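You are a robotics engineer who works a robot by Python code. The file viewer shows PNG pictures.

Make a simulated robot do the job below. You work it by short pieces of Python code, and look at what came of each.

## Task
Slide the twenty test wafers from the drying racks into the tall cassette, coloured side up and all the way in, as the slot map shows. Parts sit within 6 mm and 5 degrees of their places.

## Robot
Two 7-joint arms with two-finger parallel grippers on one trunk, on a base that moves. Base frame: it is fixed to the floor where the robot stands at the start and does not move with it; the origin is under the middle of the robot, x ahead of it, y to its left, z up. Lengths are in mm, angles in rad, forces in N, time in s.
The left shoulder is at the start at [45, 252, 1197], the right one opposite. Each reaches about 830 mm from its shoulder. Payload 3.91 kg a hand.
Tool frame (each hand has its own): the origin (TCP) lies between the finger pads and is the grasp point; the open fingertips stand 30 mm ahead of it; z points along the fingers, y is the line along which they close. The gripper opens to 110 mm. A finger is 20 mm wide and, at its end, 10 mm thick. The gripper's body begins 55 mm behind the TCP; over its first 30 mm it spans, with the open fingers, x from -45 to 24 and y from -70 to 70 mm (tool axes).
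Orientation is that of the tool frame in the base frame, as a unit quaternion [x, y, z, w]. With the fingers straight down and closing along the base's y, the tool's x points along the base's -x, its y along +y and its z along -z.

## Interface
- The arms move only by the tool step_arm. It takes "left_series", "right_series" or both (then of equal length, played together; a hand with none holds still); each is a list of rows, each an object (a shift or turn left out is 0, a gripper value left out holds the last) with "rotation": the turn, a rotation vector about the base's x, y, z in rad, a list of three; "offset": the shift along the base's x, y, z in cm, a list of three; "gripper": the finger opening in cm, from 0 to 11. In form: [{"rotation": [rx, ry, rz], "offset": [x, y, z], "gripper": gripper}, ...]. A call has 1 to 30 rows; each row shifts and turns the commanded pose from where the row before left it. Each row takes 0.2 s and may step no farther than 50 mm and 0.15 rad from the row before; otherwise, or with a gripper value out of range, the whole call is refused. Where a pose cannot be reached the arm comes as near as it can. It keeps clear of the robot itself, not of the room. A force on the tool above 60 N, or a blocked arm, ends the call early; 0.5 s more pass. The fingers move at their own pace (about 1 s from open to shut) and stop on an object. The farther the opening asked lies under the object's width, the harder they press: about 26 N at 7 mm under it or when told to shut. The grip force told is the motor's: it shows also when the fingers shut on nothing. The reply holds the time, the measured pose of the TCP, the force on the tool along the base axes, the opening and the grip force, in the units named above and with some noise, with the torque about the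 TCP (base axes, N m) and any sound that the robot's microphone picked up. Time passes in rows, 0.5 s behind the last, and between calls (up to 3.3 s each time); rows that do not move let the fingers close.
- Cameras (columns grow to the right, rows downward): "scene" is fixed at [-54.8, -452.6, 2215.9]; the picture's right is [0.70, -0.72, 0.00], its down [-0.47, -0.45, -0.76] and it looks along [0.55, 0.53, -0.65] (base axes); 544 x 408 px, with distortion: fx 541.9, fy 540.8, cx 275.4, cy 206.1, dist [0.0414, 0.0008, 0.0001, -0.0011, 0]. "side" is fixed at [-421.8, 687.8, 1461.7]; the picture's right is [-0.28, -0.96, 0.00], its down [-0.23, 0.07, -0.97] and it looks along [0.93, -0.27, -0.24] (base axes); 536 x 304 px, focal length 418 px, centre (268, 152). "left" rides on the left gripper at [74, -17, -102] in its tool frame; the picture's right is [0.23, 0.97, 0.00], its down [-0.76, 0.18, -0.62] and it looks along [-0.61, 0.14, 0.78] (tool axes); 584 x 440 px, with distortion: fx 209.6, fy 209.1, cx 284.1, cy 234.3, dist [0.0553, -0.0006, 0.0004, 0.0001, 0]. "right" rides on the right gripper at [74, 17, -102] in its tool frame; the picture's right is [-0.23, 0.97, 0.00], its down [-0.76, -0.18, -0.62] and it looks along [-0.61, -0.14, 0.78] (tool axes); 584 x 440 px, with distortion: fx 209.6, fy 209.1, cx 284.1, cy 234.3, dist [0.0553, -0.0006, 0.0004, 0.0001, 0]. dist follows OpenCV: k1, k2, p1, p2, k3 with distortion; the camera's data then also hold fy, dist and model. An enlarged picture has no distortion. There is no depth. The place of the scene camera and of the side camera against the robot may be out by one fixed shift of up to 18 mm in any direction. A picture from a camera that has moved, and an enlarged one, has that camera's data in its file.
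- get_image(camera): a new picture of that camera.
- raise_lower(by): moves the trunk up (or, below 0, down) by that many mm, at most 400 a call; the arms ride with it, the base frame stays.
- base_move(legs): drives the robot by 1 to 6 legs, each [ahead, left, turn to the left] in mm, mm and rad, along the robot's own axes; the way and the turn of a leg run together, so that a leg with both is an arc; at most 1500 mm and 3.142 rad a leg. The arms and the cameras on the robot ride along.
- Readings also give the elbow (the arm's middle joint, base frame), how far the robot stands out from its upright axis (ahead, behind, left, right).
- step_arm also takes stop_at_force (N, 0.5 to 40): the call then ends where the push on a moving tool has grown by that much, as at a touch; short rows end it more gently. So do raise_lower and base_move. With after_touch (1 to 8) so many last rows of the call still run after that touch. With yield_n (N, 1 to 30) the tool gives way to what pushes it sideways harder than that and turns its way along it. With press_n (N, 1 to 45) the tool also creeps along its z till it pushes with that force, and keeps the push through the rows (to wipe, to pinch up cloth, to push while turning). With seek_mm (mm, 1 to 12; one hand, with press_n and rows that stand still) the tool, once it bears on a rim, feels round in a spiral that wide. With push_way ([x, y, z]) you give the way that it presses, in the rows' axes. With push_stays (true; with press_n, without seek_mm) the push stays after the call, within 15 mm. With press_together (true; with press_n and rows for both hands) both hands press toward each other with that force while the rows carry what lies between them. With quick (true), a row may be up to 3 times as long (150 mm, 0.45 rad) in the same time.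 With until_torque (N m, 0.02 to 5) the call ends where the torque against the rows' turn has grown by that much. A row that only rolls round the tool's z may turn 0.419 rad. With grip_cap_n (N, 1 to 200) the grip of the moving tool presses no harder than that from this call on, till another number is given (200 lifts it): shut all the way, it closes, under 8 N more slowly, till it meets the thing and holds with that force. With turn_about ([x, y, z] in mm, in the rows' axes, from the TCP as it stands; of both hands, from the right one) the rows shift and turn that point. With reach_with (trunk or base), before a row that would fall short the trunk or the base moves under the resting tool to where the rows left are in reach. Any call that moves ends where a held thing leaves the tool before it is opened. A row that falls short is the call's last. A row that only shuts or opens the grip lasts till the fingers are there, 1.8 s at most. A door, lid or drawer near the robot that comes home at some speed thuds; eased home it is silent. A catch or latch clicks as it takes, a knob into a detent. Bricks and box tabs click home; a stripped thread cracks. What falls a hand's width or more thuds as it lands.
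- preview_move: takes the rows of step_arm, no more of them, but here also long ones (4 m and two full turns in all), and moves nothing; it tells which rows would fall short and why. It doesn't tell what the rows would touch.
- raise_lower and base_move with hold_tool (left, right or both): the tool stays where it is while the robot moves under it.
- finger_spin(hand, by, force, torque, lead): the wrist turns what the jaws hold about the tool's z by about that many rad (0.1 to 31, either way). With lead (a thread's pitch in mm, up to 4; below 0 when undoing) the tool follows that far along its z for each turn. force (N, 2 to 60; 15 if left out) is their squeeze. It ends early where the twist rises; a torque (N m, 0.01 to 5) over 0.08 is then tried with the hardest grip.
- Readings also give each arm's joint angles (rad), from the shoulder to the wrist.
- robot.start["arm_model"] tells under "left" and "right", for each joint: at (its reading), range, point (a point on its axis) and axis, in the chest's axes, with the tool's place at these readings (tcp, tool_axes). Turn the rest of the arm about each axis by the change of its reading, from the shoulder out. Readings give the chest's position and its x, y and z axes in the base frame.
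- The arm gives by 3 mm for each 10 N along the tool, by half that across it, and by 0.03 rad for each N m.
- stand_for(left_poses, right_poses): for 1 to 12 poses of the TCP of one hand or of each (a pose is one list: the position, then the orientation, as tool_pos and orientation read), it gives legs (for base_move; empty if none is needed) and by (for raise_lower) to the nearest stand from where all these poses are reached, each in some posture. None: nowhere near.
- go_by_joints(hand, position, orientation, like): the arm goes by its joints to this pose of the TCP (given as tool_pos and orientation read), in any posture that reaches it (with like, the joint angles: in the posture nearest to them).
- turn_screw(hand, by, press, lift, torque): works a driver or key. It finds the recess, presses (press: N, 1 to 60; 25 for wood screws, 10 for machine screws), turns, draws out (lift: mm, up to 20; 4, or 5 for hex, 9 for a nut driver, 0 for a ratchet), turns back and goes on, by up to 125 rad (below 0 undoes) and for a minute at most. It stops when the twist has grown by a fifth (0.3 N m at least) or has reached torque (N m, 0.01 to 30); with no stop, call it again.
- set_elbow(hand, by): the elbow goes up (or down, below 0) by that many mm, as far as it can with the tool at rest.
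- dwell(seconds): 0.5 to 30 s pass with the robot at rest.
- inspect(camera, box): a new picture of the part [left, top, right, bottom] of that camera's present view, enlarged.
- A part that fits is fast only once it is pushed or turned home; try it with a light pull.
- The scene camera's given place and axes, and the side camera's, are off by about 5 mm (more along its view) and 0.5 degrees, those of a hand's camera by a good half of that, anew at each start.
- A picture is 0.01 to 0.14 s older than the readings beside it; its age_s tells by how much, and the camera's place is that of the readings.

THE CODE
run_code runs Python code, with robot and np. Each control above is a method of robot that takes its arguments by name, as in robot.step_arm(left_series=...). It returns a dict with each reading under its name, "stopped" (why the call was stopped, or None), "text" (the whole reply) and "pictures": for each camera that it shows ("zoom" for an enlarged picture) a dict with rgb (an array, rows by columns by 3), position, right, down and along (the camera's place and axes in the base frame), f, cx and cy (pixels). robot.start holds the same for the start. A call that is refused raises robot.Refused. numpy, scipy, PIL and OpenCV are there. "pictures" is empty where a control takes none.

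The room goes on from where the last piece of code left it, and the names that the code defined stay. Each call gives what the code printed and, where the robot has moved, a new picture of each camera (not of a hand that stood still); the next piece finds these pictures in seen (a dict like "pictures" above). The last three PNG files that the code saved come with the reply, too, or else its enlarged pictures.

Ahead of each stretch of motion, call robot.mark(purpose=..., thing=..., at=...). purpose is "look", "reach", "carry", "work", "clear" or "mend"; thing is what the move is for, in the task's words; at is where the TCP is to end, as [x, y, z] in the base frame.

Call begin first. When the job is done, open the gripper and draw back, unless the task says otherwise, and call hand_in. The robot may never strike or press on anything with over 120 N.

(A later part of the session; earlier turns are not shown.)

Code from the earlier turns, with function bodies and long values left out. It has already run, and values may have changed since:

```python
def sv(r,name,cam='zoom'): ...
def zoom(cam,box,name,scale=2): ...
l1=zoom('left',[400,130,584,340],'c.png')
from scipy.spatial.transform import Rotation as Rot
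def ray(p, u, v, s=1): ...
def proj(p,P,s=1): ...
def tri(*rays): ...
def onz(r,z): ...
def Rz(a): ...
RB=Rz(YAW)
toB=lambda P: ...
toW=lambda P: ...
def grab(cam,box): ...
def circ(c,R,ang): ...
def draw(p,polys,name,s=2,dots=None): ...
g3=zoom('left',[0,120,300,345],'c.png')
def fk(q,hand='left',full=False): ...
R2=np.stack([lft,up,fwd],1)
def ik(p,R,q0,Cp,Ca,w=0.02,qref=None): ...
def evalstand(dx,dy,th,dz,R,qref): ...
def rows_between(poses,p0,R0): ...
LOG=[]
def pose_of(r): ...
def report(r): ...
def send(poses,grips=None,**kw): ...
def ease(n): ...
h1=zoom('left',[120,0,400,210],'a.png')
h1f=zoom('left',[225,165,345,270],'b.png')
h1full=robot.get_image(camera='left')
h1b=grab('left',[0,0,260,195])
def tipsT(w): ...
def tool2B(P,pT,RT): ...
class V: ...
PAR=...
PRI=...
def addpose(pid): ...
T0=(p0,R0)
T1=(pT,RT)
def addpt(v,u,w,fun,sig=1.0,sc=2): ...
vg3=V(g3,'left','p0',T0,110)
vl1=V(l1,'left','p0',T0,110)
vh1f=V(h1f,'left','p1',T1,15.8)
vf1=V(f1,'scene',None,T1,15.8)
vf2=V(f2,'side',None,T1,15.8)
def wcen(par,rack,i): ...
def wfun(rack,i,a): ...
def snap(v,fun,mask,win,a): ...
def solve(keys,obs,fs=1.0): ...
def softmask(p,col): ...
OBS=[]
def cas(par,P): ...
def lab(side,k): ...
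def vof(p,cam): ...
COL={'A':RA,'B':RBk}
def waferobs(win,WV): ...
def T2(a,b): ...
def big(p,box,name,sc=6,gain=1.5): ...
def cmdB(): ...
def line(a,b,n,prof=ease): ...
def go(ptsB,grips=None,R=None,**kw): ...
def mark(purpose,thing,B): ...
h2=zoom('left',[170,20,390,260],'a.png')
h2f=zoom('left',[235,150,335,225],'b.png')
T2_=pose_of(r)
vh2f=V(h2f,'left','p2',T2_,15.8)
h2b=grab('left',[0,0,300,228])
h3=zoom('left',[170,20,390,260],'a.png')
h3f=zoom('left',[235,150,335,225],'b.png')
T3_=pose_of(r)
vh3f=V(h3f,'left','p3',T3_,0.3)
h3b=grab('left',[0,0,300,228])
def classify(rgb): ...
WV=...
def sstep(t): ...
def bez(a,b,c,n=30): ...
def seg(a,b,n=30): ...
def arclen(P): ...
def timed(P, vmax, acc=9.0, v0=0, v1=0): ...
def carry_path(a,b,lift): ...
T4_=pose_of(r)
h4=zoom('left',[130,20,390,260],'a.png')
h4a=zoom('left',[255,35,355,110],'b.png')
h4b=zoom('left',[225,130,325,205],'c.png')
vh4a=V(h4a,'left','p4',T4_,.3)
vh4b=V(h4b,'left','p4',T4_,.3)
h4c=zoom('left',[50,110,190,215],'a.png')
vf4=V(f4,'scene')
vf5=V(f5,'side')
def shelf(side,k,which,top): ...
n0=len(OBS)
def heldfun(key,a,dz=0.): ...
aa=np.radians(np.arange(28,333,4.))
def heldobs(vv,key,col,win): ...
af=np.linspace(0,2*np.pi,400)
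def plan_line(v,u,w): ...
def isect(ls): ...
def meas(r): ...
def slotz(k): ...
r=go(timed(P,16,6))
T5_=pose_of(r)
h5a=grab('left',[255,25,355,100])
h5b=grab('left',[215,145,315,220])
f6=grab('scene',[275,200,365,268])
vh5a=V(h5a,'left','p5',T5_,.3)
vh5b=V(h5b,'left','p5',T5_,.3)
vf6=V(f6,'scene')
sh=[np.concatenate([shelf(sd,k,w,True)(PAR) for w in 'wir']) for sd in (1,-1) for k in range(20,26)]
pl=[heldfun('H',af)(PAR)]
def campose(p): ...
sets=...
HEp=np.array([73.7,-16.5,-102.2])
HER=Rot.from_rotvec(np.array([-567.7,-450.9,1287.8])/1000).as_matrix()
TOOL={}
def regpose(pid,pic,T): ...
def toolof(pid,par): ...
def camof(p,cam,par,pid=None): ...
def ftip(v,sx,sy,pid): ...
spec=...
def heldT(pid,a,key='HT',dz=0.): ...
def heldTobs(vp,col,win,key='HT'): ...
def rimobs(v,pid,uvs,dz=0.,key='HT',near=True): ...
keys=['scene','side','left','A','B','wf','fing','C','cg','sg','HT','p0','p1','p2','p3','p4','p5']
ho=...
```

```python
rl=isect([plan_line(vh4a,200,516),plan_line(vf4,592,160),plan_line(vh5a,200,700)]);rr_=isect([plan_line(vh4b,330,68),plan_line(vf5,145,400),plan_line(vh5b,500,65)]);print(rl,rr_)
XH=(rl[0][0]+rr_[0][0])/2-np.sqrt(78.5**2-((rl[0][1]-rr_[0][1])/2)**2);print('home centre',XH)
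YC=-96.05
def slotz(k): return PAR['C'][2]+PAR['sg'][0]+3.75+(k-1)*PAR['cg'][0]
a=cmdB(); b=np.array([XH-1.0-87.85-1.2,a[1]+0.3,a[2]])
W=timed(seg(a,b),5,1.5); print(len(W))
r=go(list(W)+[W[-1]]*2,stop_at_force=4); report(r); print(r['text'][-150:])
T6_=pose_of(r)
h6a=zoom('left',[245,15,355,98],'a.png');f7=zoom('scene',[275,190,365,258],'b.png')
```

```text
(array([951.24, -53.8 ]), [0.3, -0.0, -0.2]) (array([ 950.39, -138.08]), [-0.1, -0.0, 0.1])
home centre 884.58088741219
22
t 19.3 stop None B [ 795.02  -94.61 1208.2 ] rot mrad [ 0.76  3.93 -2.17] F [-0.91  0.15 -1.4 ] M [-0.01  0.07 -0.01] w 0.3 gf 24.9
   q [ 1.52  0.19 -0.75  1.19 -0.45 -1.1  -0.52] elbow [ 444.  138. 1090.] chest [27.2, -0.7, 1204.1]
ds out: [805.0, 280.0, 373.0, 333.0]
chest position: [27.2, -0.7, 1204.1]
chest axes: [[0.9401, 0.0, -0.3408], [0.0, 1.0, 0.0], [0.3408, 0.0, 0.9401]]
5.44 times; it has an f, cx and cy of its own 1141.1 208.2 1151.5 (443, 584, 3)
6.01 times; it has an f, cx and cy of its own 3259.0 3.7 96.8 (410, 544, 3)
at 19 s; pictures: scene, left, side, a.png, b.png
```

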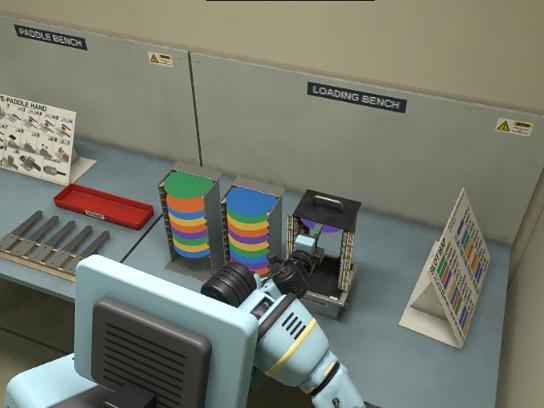

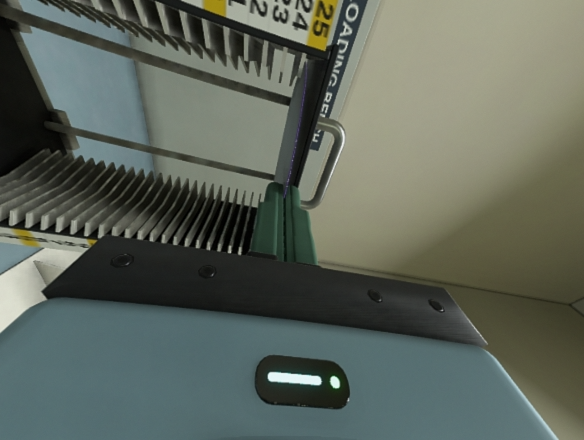

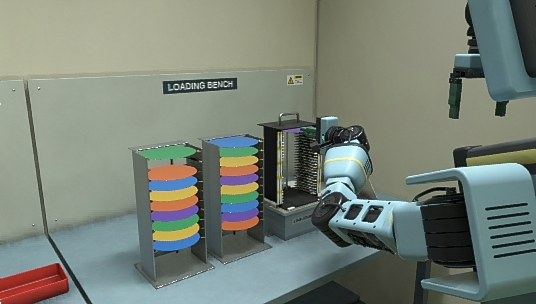

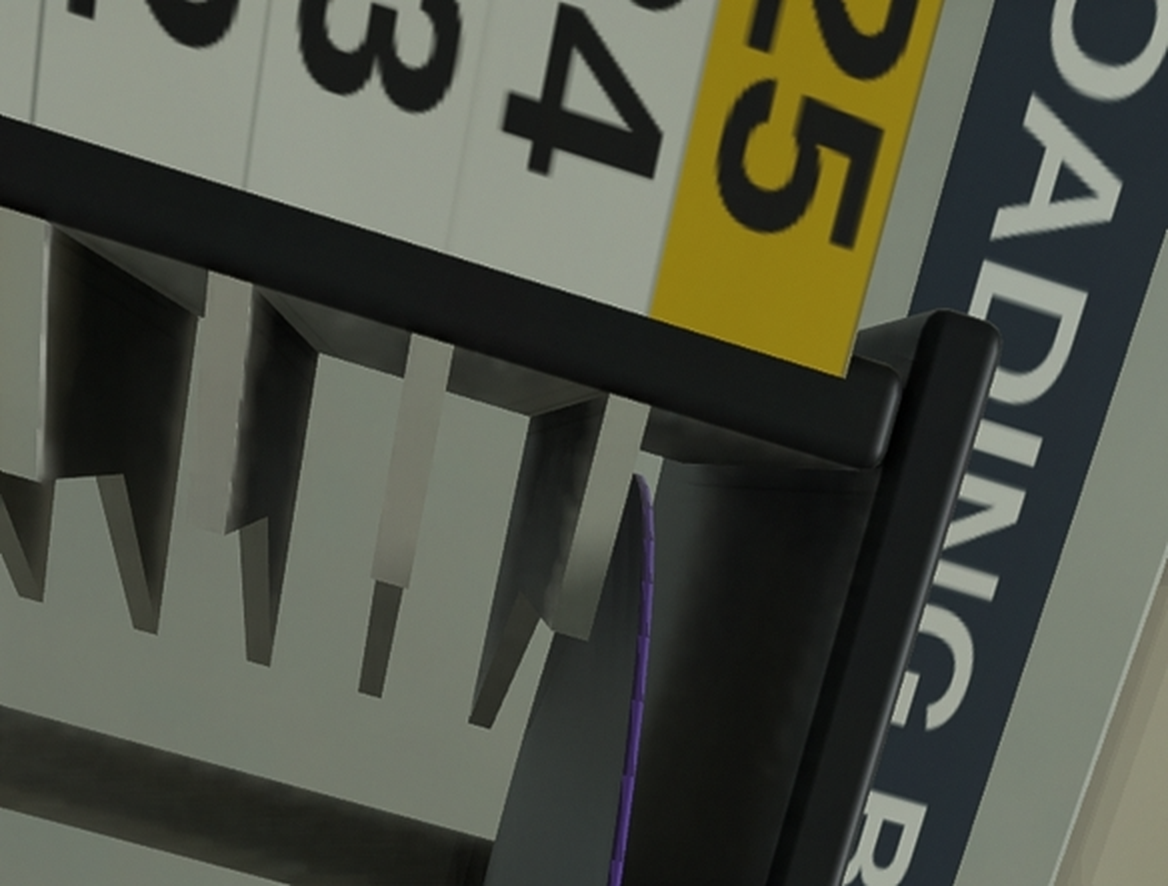

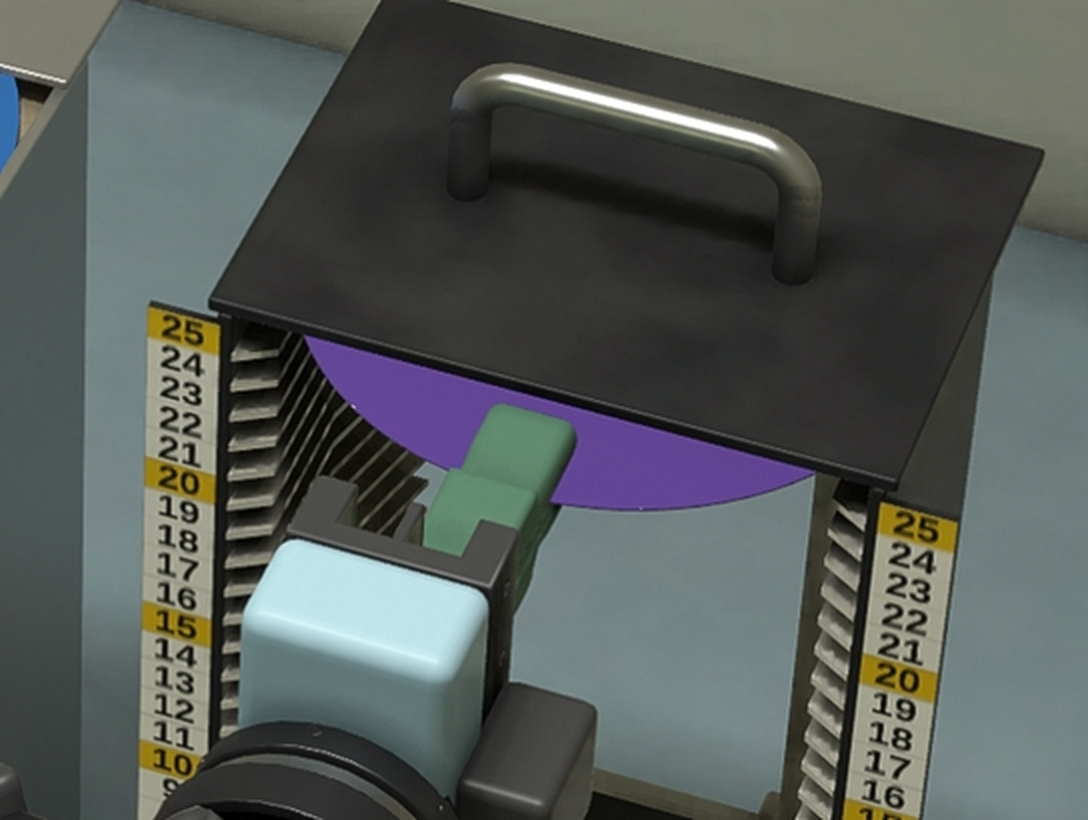

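```python
E=np.array([1.2,-0.55,0.6])  # true minus commanded, typical
def wpos(rk,i): return wcen(PAR,rk,i)-[0,0,.35]
def reach_path(a,g):
    a=np.array(a,float);g=np.array(g,float);XB=742.
    x1=min(a[0],771.)
    P=np.concatenate([seg(a[:2],[x1,a[1]]),bez([x1,a[1]],[XB,a[1]],[XB,a[1]+55]),seg([XB,a[1]+55],[XB,g[1]-55]),bez([XB,g[1]-55],[XB,g[1]],[770,g[1]]),seg([770,g[1]],g[:2])])
    s=arclen(P); s0=a[0]-x1+6; s1=s[-1]-(g[0]-770)-22
    z=a[2]+(g[2]-a[2])*sstep((s-s0)/(s1-s0))
    P=np.c_[P,z]; s=arclen(P)
    vm=np.interp(s,[0,a[0]-x1,a[0]-x1+70,s[-1]-100,s[-1]-30,s[-1]],[14,16,44,44,14,12])
    return P,vm
def release(col,drop=2.5,w=6.):
    a=cmdB(); b=a-[0,0,drop]
    mark('clear',col+' wafer',b)
    return go([a-[0,0,drop*.6],b,b],[None,None,w])
def reach(rk,i,w0=6.):
    g=wpos(rk,i)+[-87.5,0,1.3]
    P,vm=reach_path(cmdB(),g-E); W=timed(P,vm)
    mark('reach',COL[rk][i]+' wafer',g)
    gr=[None if (p[0]>765 and p[1]<-60) else 14. for p in W]
    return go(W,gr)
r=release('purple'); report(r)
h6b=zoom('left',[235,40,345,220],'a.png')
r=reach('B',0); report(r); print('err',meas(r)-cmdB())
f8=zoom('scene',[275,190,365,258],'b.png'); h7=zoom('left',[200,30,380,230],'c.png')
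```

```text
t 20.4 stop None B [ 796.8   -95.54 1206.5 ] rot mrad [-0.41  3.13 -3.34] F [-0.2  0.3  0. ] M [-0.04 -0.01  0.04] w 6.0 gf 0.1
   q [ 1.52  0.19 -0.75  1.18 -0.46 -1.1  -0.52] elbow [ 443.  138. 1090.] chest [27.3, -0.7, 1204.1]
2.57 times; it has an f, cx and cy of its own 538.0 277.0 479.5 (443, 584, 3)
t 23.7 stop None B [ 792.36  133.81 1195.  ] rot mrad [-0.41  3.13 -3.34] F [-0.41 -0.48  0.3 ] M [-0.01  0.01  0.  ] w 13.8 gf 0.1
   q [ 1.24  0.74 -0.54  1.67 -0.13 -1.01 -0.62] elbow [ 415.  338. 1055.] chest [27.4, -0.8, 1204.0]
err [ 0.35 -0.54  1.97]
6.01 times; it has an f, cx and cy of its own 3259.0 3.7 96.8 (410, 544, 3)
2.31 times; it has an f, cx and cy of its own 484.9 278.7 452.6 (443, 584, 3)
at 24 s; pictures: scene, left, side, a.png, b.png, c.png
```

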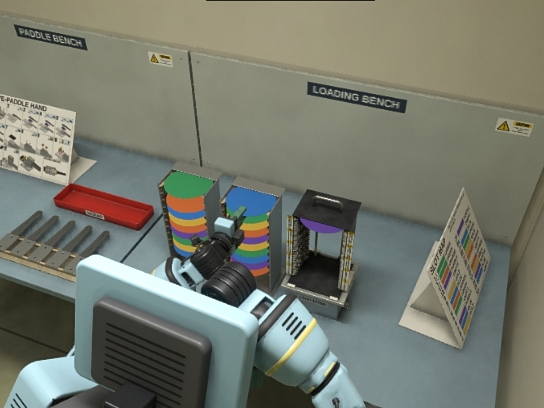

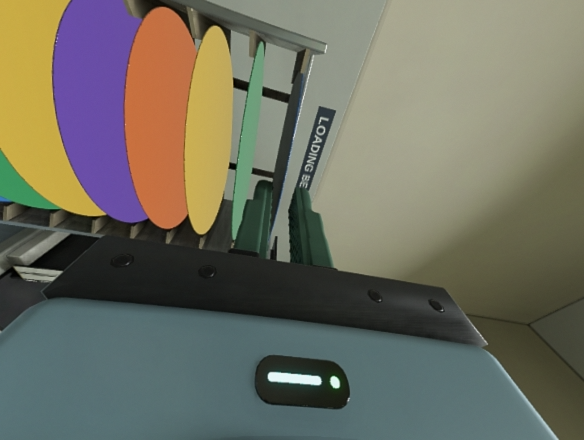

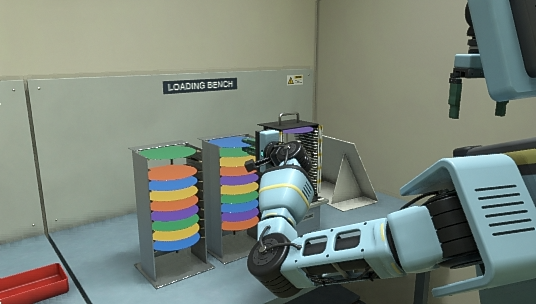

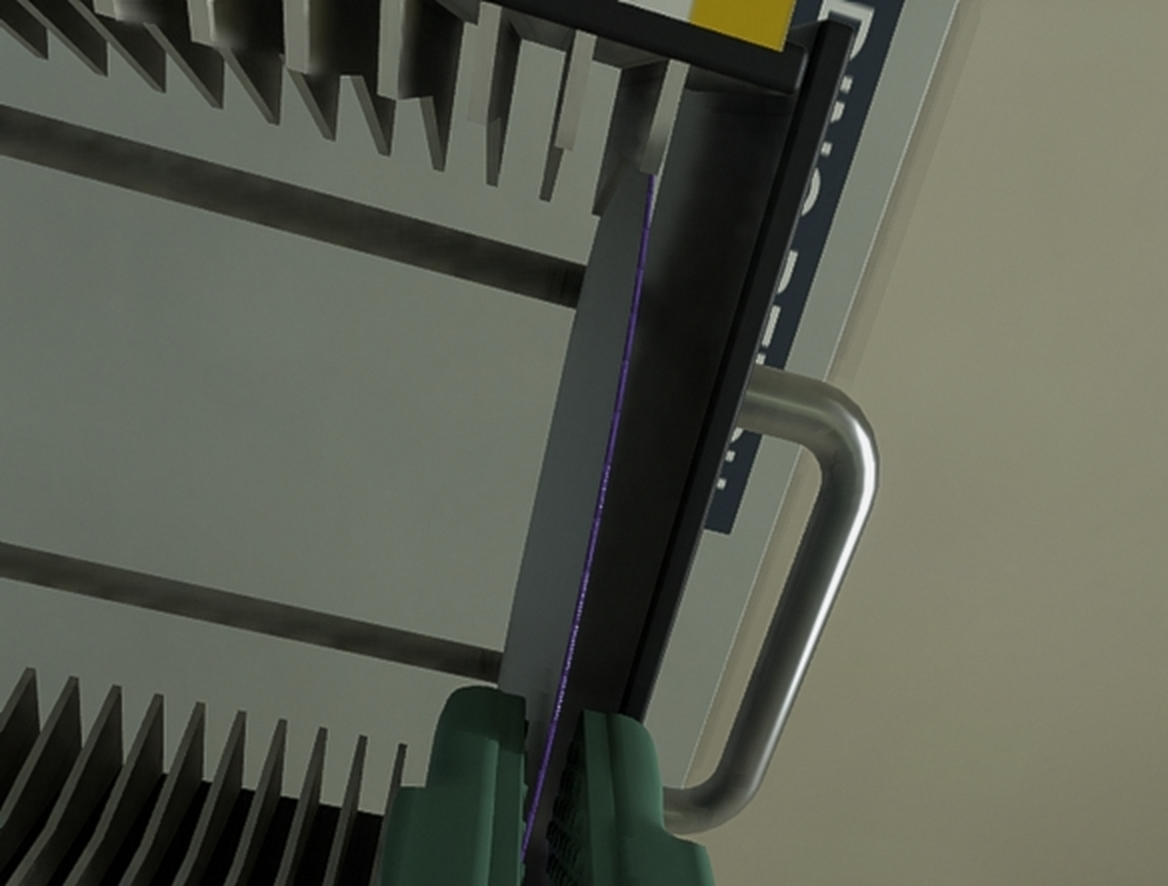

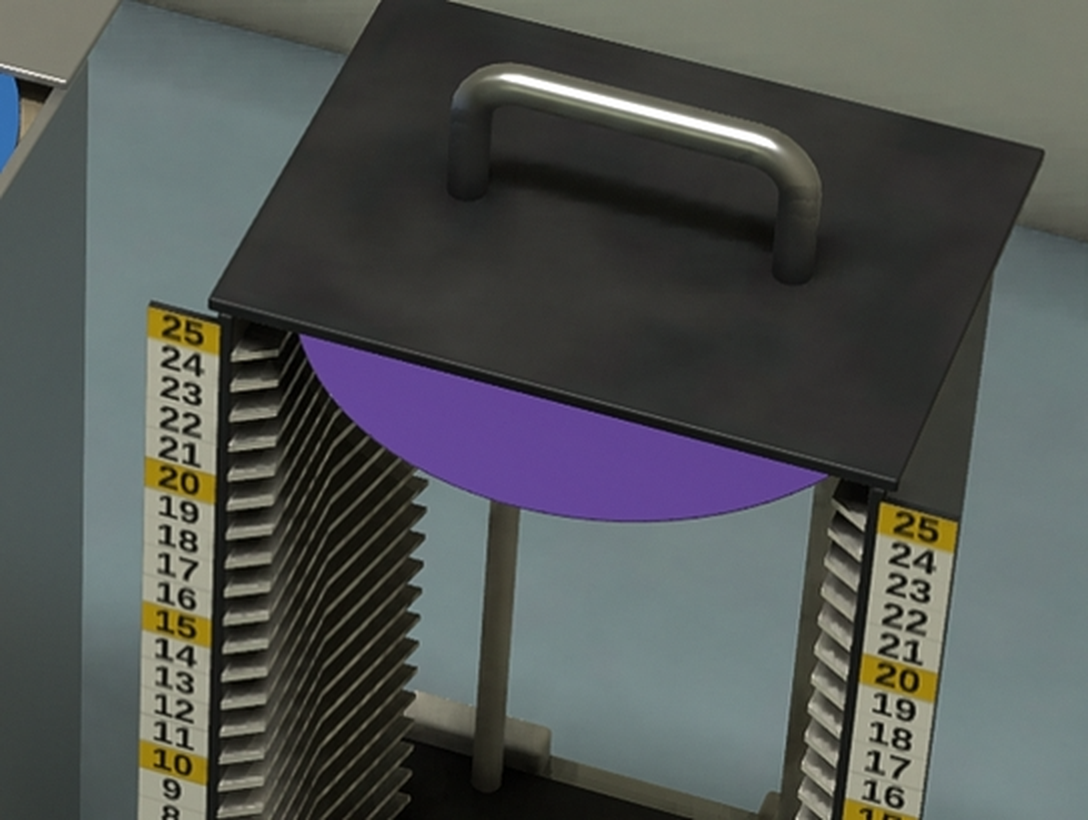

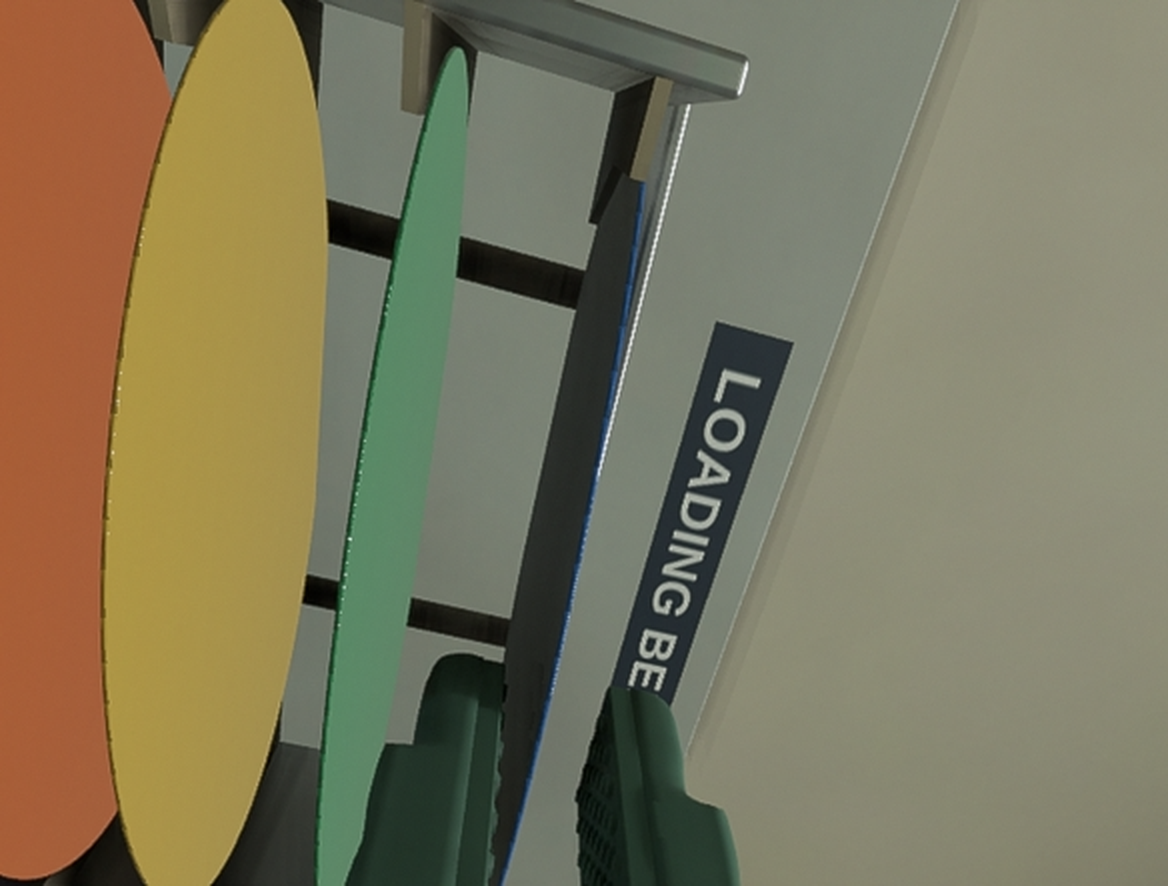

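```python
OFF=87.5;XT=628.;XM=702.
def carry_path(a,b,lift):
    a=np.array(a,float);b=np.array(b,float)
    x1=a[0]-80
    P=np.concatenate([seg(a[:2],[x1,a[1]]),bez([x1,a[1]],[XT,a[1]],[XT,a[1]-80]),seg([XT,a[1]-80],[XT,b[1]+75]),bez([XT,b[1]+75],[XT,b[1]],[XT+48,b[1]]),seg([XT+48,b[1]],b[:2])])
    s=arclen(P); c=P+[OFF+1,0]
    clr=np.min([np.linalg.norm(c-PAR[k][:2],axis=1)-150 for k in 'AB'],axis=0)
    s0=s[np.argmax(clr>5)]; s1=s[89]+30
    z=a[2]+lift*sstep(s/12)+(b[2]-a[2]-lift)*sstep((s-s0)/(s1-s0))
    P=np.c_[P,z]; s=arclen(P)
    vm=np.interp(s,[0,70,130,s[-1]-170,s[-1]-75,s[-1]],[20,22,42,42,18,14])
    return P,vm
def grip(rk,i):
    a=cmdB(); return go([a],[0])
def fitw(vv,col,c0,fixz=False,arc=None,wins=(7,4,2)):
    PAR['H']=np.r_[c0,0,0]; PRI['H']=(PAR['H'].copy(),np.array([8,8,.02 if fixz else 2.,.01,.01]))
    ms=[softmask(v.p,col) for v in vv]; A=aa if arc is None else np.radians(np.arange(*arc,2.))
    for win in wins:
        out=[]
        for v,m in zip(vv,ms):
            s=snap(v,lambda a:heldfun('H',a),m,win,A)
            if arc is None: s=[x for x in s if abs(np.degrees(x[0])-180)>22]
            if len(s)>4: out.append((v,np.array([x[1] for x in s]),heldfun('H',np.array([x[0] for x in s])),np.array([x[2] for x in s]),1.0))
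        if not out: return None,[]
        sol=solve(['H'],out,fs=win/3)
    return PAR['H'][:3].copy(),[len(o[1]) for o in out]+[round(sol.cost,1)]
def boxat(cam,B,w):
    p=robot.start['pictures'][cam]; u,v=V(p,cam).pr(np.array([B],float))[0]; H,Wd=p['rgb'].shape[:2]; h=w*H/Wd
    u=np.clip(u,w/2,Wd-w/2);v=np.clip(v,h/2,H-h/2)
    return [int(u-w/2),int(v-h/2),int(u+w/2),int(v+h/2)]
def look(B,w=92): return [V(grab(c,boxat(c,B,w)),c) for c in ('scene','side')]
def restz(k): return slotz(k)-3.75+0.7
print('slot 25',fitw([V(f8,'scene')],'purple',[884,-96,restz(25)],True,(130,232)))
def carry(rk,i,k,r):
    col=COL[rk][i]; a=cmdB()
    zt=a[2]+E[2]+0.5*(meas(r)[2]-a[2]-E[2]); lift=wpos(rk,i)[2]+3.0-zt
    b=np.array([XM,YC,slotz(k)])-E
    P,vm=carry_path(a,b,lift); W=timed(P,vm,8)
    mark('carry',col+' wafer',[796,YC,slotz(k)])
    assert len(W)<=30,len(W)
    return go(W)
def check(col,k,r,name='a.png'):
    c0=cmdB()+E+[OFF,0,.35]; vv=look(c0); c,info=fitw(vv,col,c0)
    print('held',c,info,'vs plan',c-c0,'| off slot Y %.2f z %.2f'%(c[1]-YC,c[2]-.35-slotz(k)),'read err',meas(r)-cmdB())
    vv[0].draw([heldfun('H',af)(PAR)],name); return c,vv
r=grip('B',0); report(r)
r=carry('B',0,23,r); report(r)
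c,vv=check('blue',23,r); vv[1].draw([heldfun('H',af)(PAR)],'b.png'); h=zoom('left',[230,25,350,205],'c.png')
```

```text
slot 25 (array([ 883.56,  -95.98, 1204.99]), [51, np.float64(1.0)])
t 24.2 stop None B [ 792.53  133.96 1194.8 ] rot mrad [-0.41  3.13 -3.34] F [ 0.41  0.48 -0.9 ] M [-0.02  0.01  0.  ] w 0.2 gf 24.4
   q [ 1.24  0.74 -0.54  1.67 -0.13 -1.01 -0.62] elbow [ 415.  338. 1055.] chest [27.5, -0.7, 1204.0]
t 28.4 stop None B [ 702.08  -95.67 1188.5 ] rot mrad [-1.59  2.34 -2.17] F [ 0.63 -0.58 -0.2 ] M [-0.01  0.02  0.02] w 0.2 gf 25.2
   q [ 1.39  0.26 -0.83  1.6  -0.47 -1.39 -0.53] elbow [ 432.  168. 1050.] chest [27.5, -0.7, 1204.0]
held [ 789.07  -96.03 1189.16] [58, 56, np.float64(5.8)] vs plan [-0.43  0.02 -0.21] | off slot Y 0.02 z -0.21 read err [ 1.28 -0.17  0.08]
2.59 times; it has an f, cx and cy of its own 543.1 276.8 518.3 (443, 584, 3)
at 28 s; pictures: scene, left, side, a.png, b.png, c.png
```

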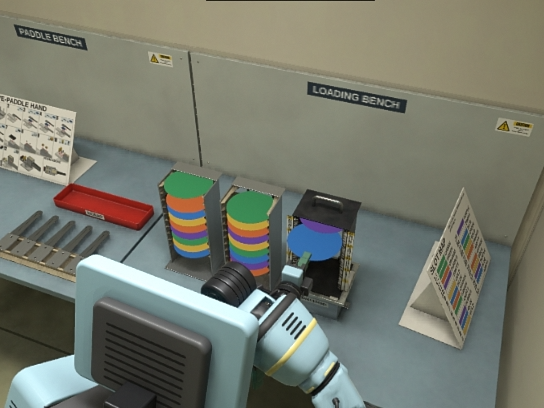

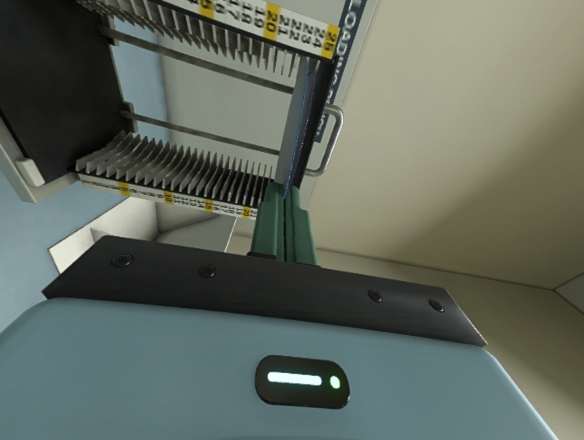

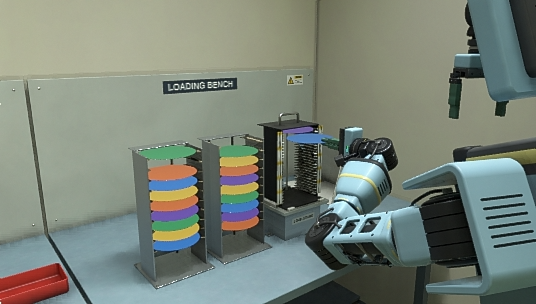

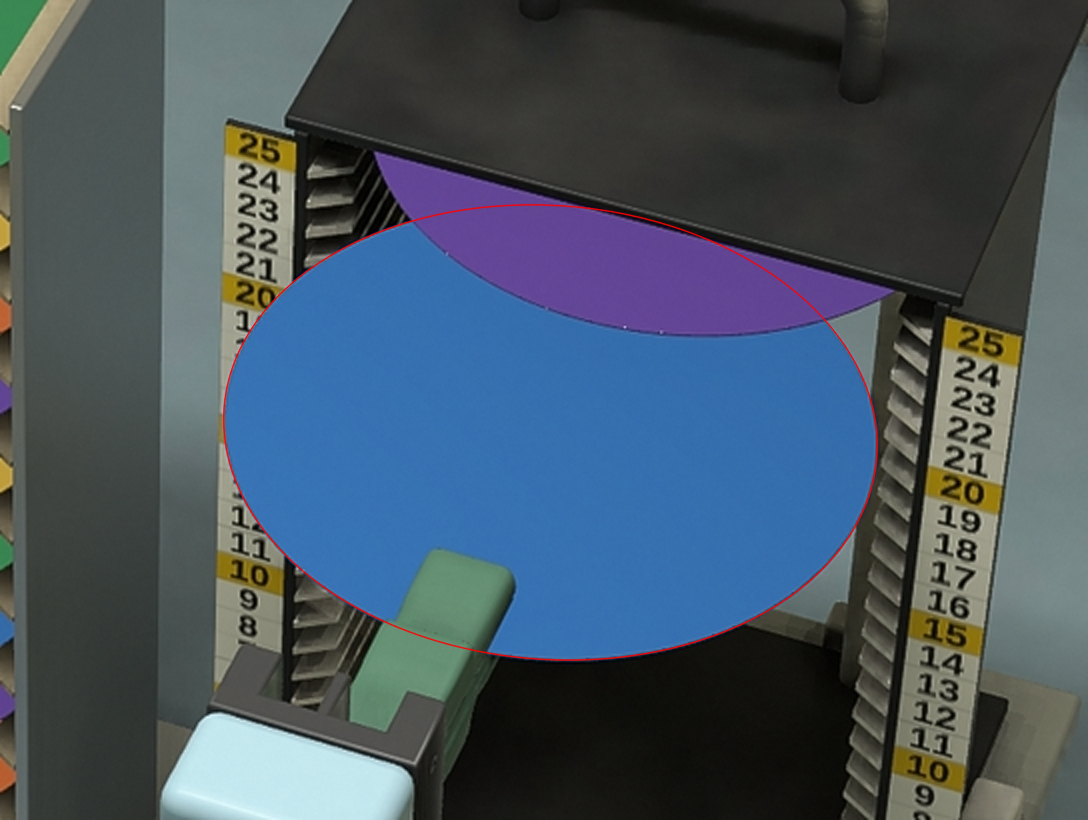

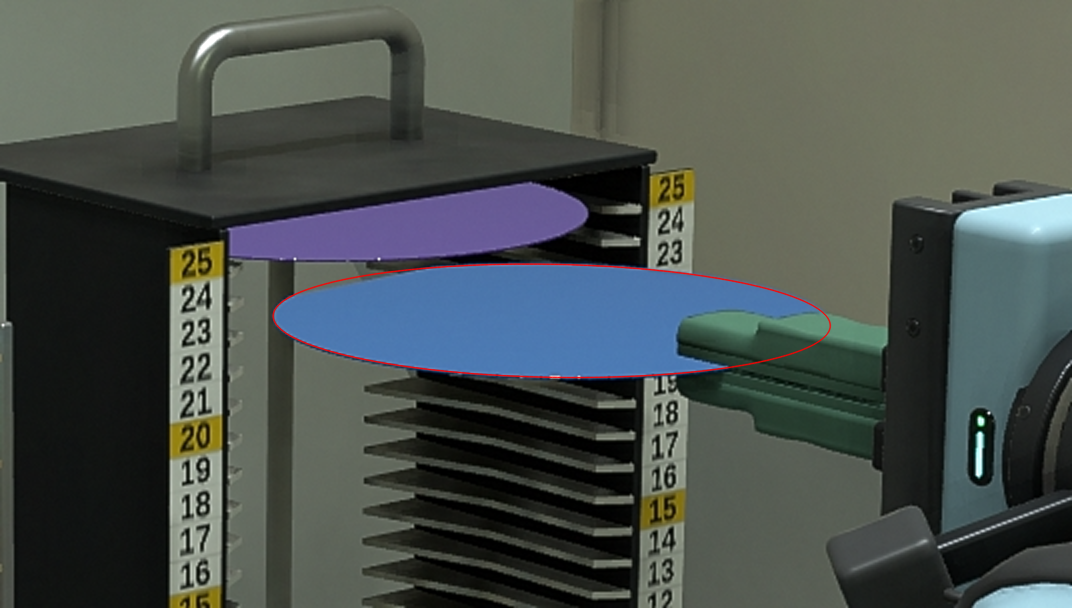

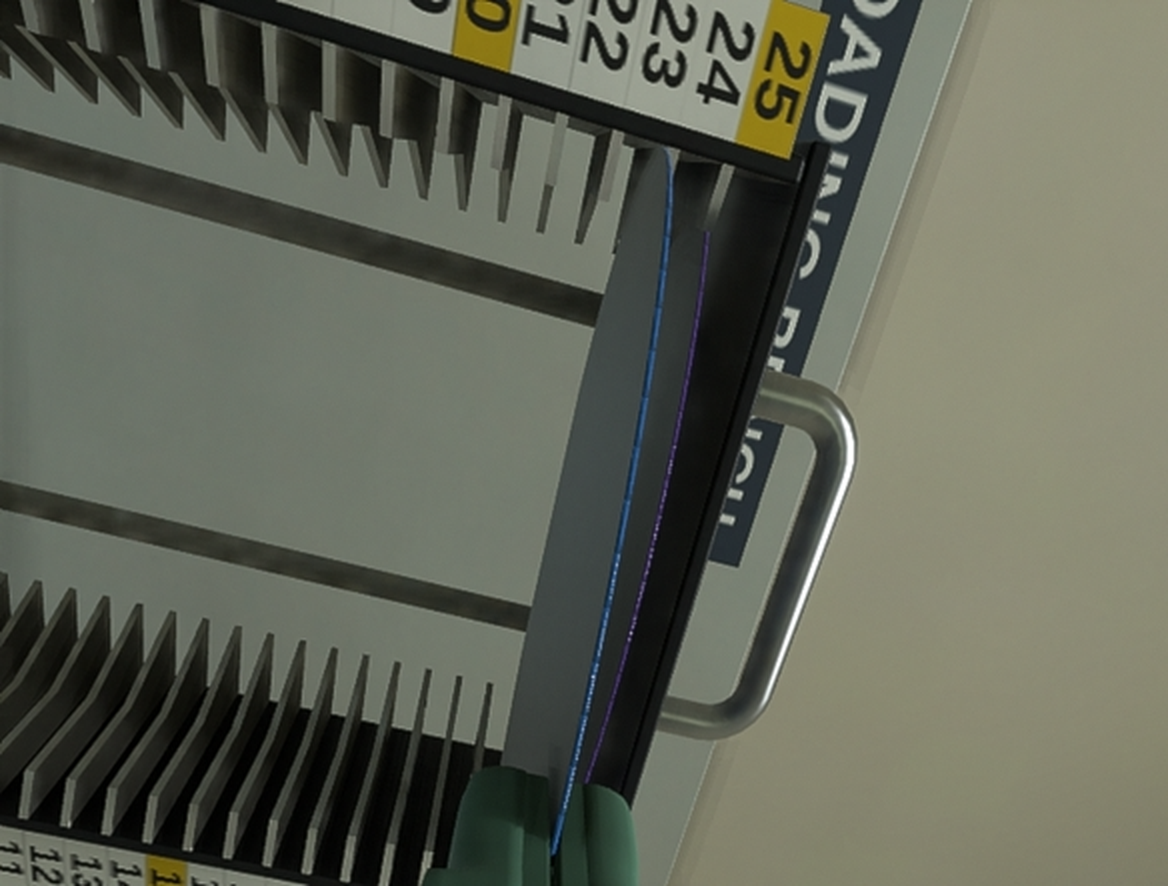

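```python
def insert(k,c,partial=False,drop=2.3):
    a=cmdB()
    dx=(XH-1.0-c[0]) if not partial else (XH-1.0-75-3.0-30-E[0]-a[0])
    dy=YC-c[1]; dz=slotz(k)-(c[2]-.35)
    assert abs(dy)<3 and abs(dz)<2.5
    x=np.linspace(0,dx,200)
    P=a+np.c_[x,dy*sstep(x/12),dz*sstep(x/12)-drop*sstep((x-dx+16)/16)]
    W=timed(P,4.95,2.0)
    r=go(W,stop_at_force=4)
    if r['stopped']: print(r['text']); raise RuntimeError('stopped')
    return r
def letgo(col,w=6.):
    mark('clear',col+' wafer',cmdB()+E); return go([cmdB()],[w])
def placed(col,k,x=883.5):
    v=look([840,YC,slotz(k)])[0]; c,info=fitw([v],col,[x,YC,restz(k)],True,(125,236)); print('slot',k,col,c,info); return v
r=insert(23,c); report(r)
h=zoom('left',[230,25,350,205],'a.png')
r=letgo('blue'); report(r)
r=reach('B',2); report(r); print('err',meas(r)-cmdB())
v=placed('blue',23); v.draw([heldfun('H',af)(PAR)],'b.png'); h=zoom('left',[200,30,380,230],'c.png')
```

```text
t 33.1 stop None B [ 795.21  -95.76 1186.7 ] rot mrad [-0.41  3.13 -3.34] F [ 0.5   0.98 -0.2 ] M [ 0.04  0.01 -0.01] w 0.2 gf 25.4
   q [ 1.51  0.21 -0.8   1.19 -0.46 -1.1  -0.45] elbow [ 442.  142. 1085.] chest [27.5, -0.7, 1204.0]
2.59 times; it has an f, cx and cy of its own 543.1 276.8 518.3 (443, 584, 3)
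t 33.7 stop None B [ 795.08  -95.82 1186.9 ] rot mrad [-1.59  2.34 -2.17] F [-0.87 -0.84 -0.4 ] M [0.02 0.02 0.05] w 6.1 gf 0.0
   q [ 1.51  0.21 -0.8   1.19 -0.46 -1.1  -0.45] elbow [ 442.  142. 1085.] chest [27.4, -0.7, 1204.0]
t 37.0 stop None B [ 793.62  133.74 1138.  ] rot mrad [-1.59  2.34 -2.17] F [-0.3   0.33 -0.1 ] M [ 0.01 -0.   -0.03] w 14.3 gf 0.0
   q [ 1.16  0.77 -0.62  1.65 -0.25 -0.95 -0.45] elbow [ 402.  348. 1043.] chest [25.7, -0.6, 1206.2]
err [ 1.61 -0.61  0.98]
slot 23 blue [ 883.14  -95.59 1185.97] [56, np.float64(2.4)]
2.31 times; it has an f, cx and cy of its own 484.9 278.7 452.6 (443, 584, 3)
at 37 s; pictures: scene, left, side, a.png, b.png, c.png
```

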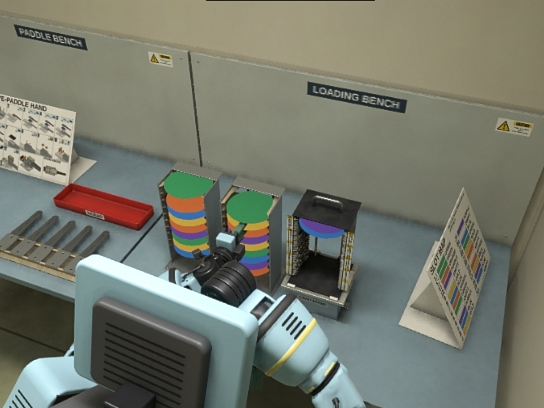

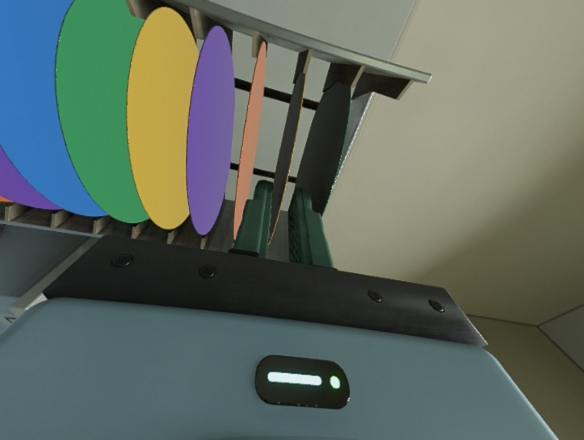

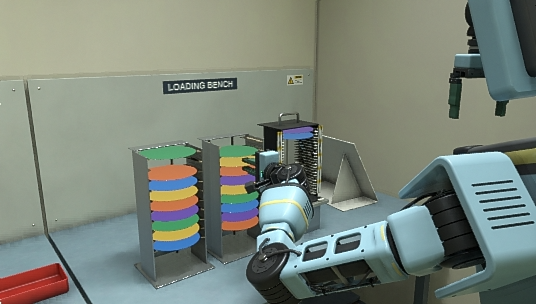

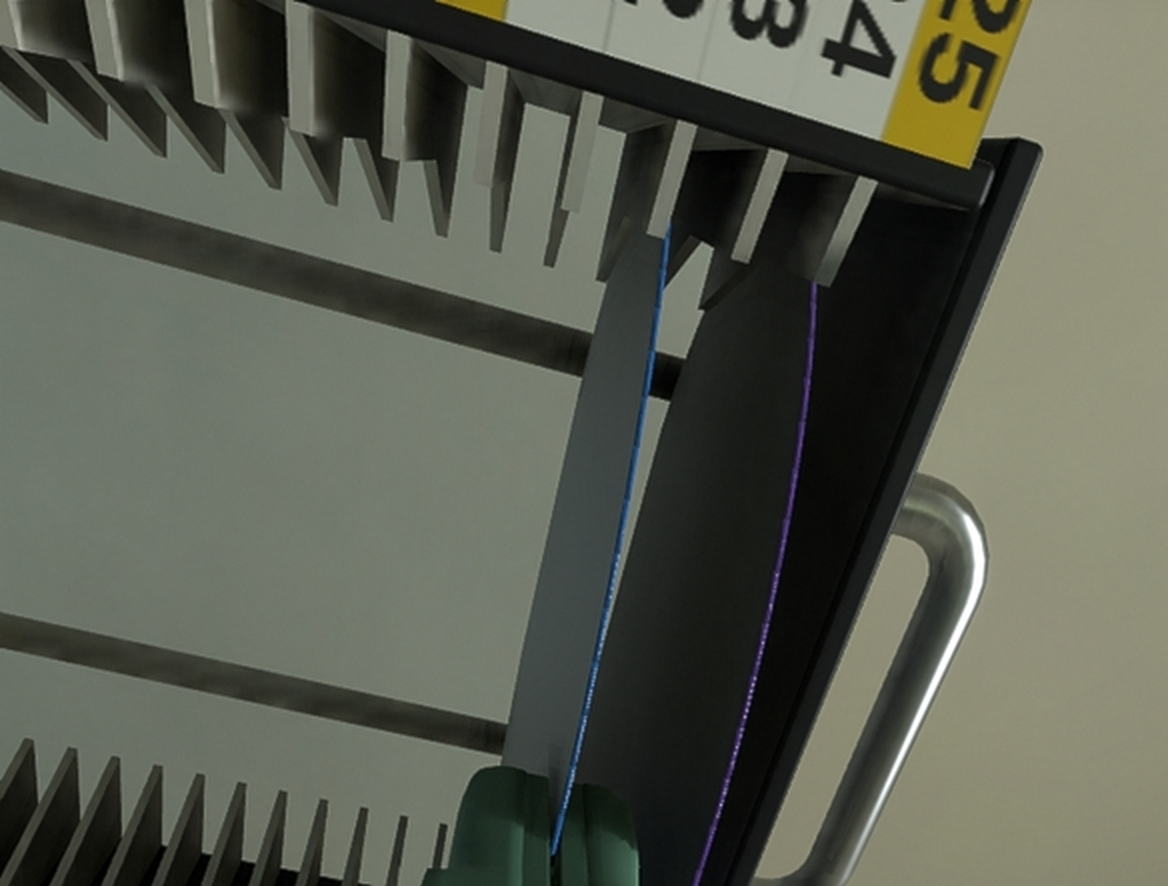

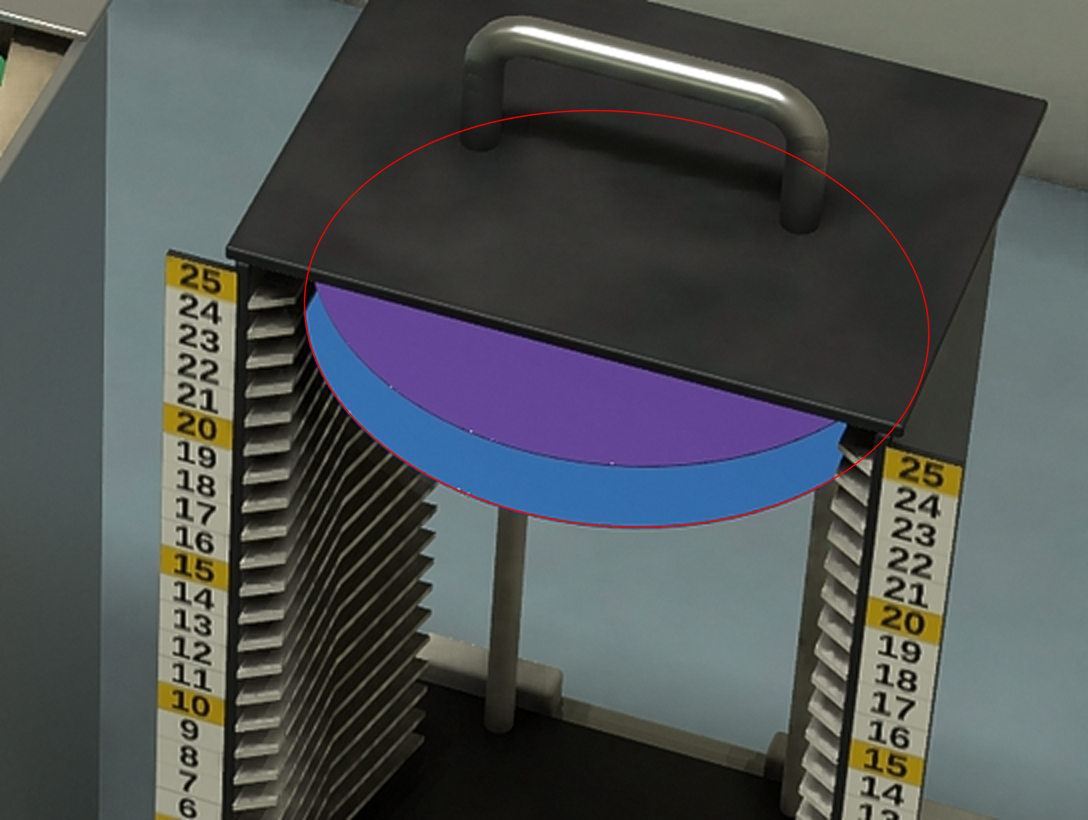

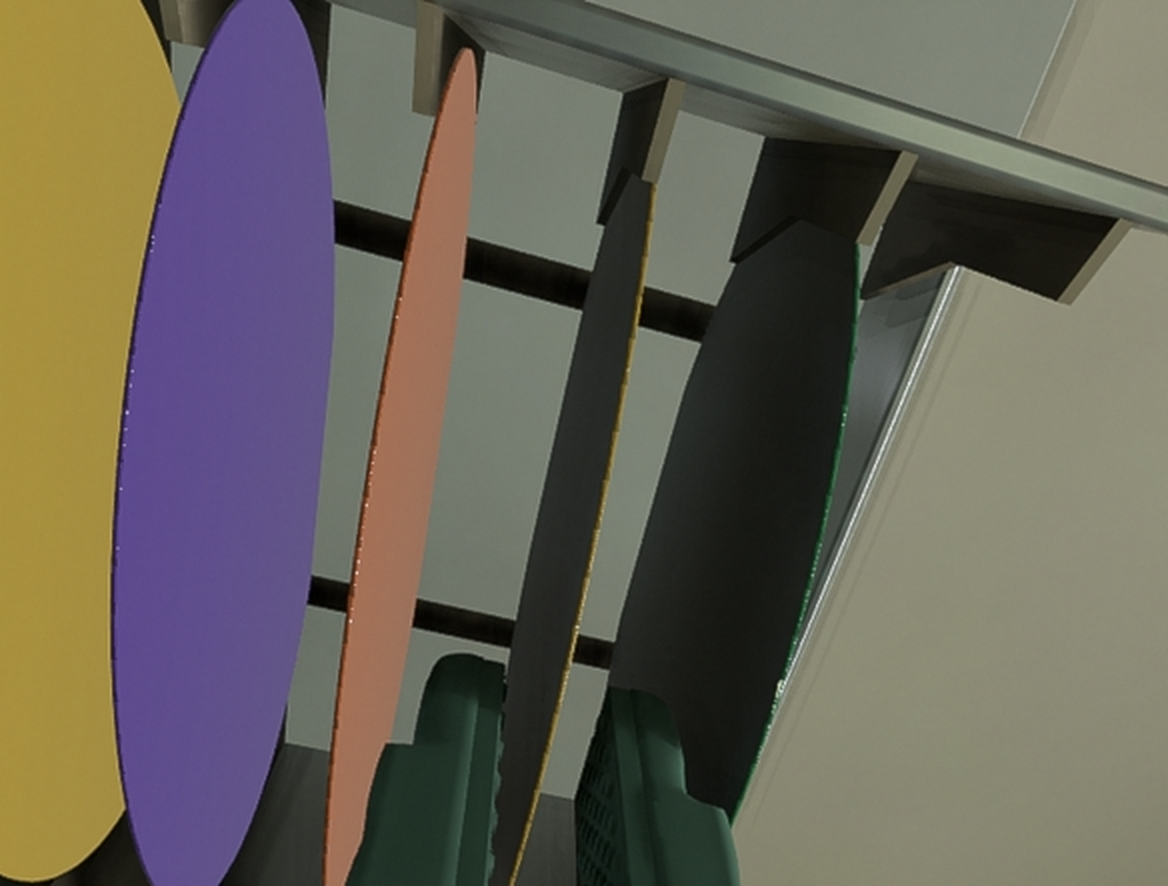

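```python
DONE={25:'purple',23:'blue'}; TAKEN={('A',1),('B',0)}
MAP={1:'gold',2:'blue',3:'purple',5:'green',6:'orange',7:'blue',8:'gold',10:'purple',11:'orange',12:'green',13:'green',15:'blue',16:'purple',17:'gold',18:'orange',20:'orange',21:'gold',22:'green',23:'blue',25:'purple'}
def okmove(r,tol=3.5):
    e=meas(r)-cmdB()-E
    if r['stopped'] or np.abs(e).max()>tol or np.linalg.norm(r['left_force'])>3.5 or 'sound' in r['text'] or 'short' in r['text']:
        print(r['text']); raise RuntimeError('unexpected')
def load(rk,i,k,r,partial=False,name='a.png',**kw):
    col=COL[rk][i]; assert MAP[k]==col and (rk,i) not in TAKEN and k not in DONE
    assert partial or (k+1 not in DONE and k-1 not in DONE)
    okmove(r)
    r=grip(rk,i); okmove(r); assert r['left_gripper_width']<1.5 and r['left_grip_force']>18,r['text']
    TAKEN.add((rk,i))
    r=carry(rk,i,k,r); report(r); okmove(r)
    c,vv=check(col,k,r,name)
    assert np.abs(c-(cmdB()+E+[OFF,0,.35])).max()<2.8
    r=insert(k,c,partial,**kw); report(r); okmove(r)
    r=letgo(col); okmove(r); DONE[k]=col
    return r
r=load('B',2,21,r)
r=reach('A',0); report(r); print('err',meas(r)-cmdB())
v=placed('gold',21); v.draw([heldfun('H',af)(PAR)],'b.png'); h=zoom('left',[200,30,380,230],'c.png')
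```

```text
t 41.6 stop None B [ 700.71  -97.49 1171.3 ] rot mrad [-1.59  2.34 -2.17] F [ 0.93  0.71 -0.5 ] M [-0.01  0.01  0.04] w 0.1 gf 25.1
   q [ 1.36  0.27 -0.84  1.6  -0.5  -1.38 -0.5 ] elbow [ 427.  170. 1042.] chest [26.0, -0.5, 1205.7]
held [ 788.6   -95.49 1170.05] [55, 54, np.float64(8.3)] vs plan [-0.9   0.56 -0.31] | off slot Y 0.56 z -0.31 read err [-0.09 -1.99  1.89]
t 46.4 stop None B [ 795.54  -96.54 1168.8 ] rot mrad [-2.38  3.52 -2.96] F [-1.41  0.78 -0.9 ] M [ 0.01  0.02 -0.02] w 0.1 gf 25.4
   q [ 1.49  0.22 -0.83  1.18 -0.47 -1.09 -0.41] elbow [ 440.  151. 1082.] chest [25.9, -0.6, 1205.7]
t 51.1 stop None B [ 791.87  343.7  1193.8 ] rot mrad [-0.41  3.13 -3.34] F [-0.11 -0.28 -0.4 ] M [-0.01  0.04 -0.01] w 13.9 gf 0.1
   q [ 0.98  1.28 -0.42  1.62  0.15 -0.6  -0.44] elbow [ 333.  479. 1130.] chest [26.8, 0.4, 1204.3]
err [ 0.14 -0.61  0.84]
slot 21 gold [ 883.58  -95.43 1166.96] [56, np.float64(1.1)]
2.31 times; it has an f, cx and cy of its own 484.9 278.7 452.6 (443, 584, 3)
at 51 s; pictures: scene, left, side, a.png, b.png, c.png
```

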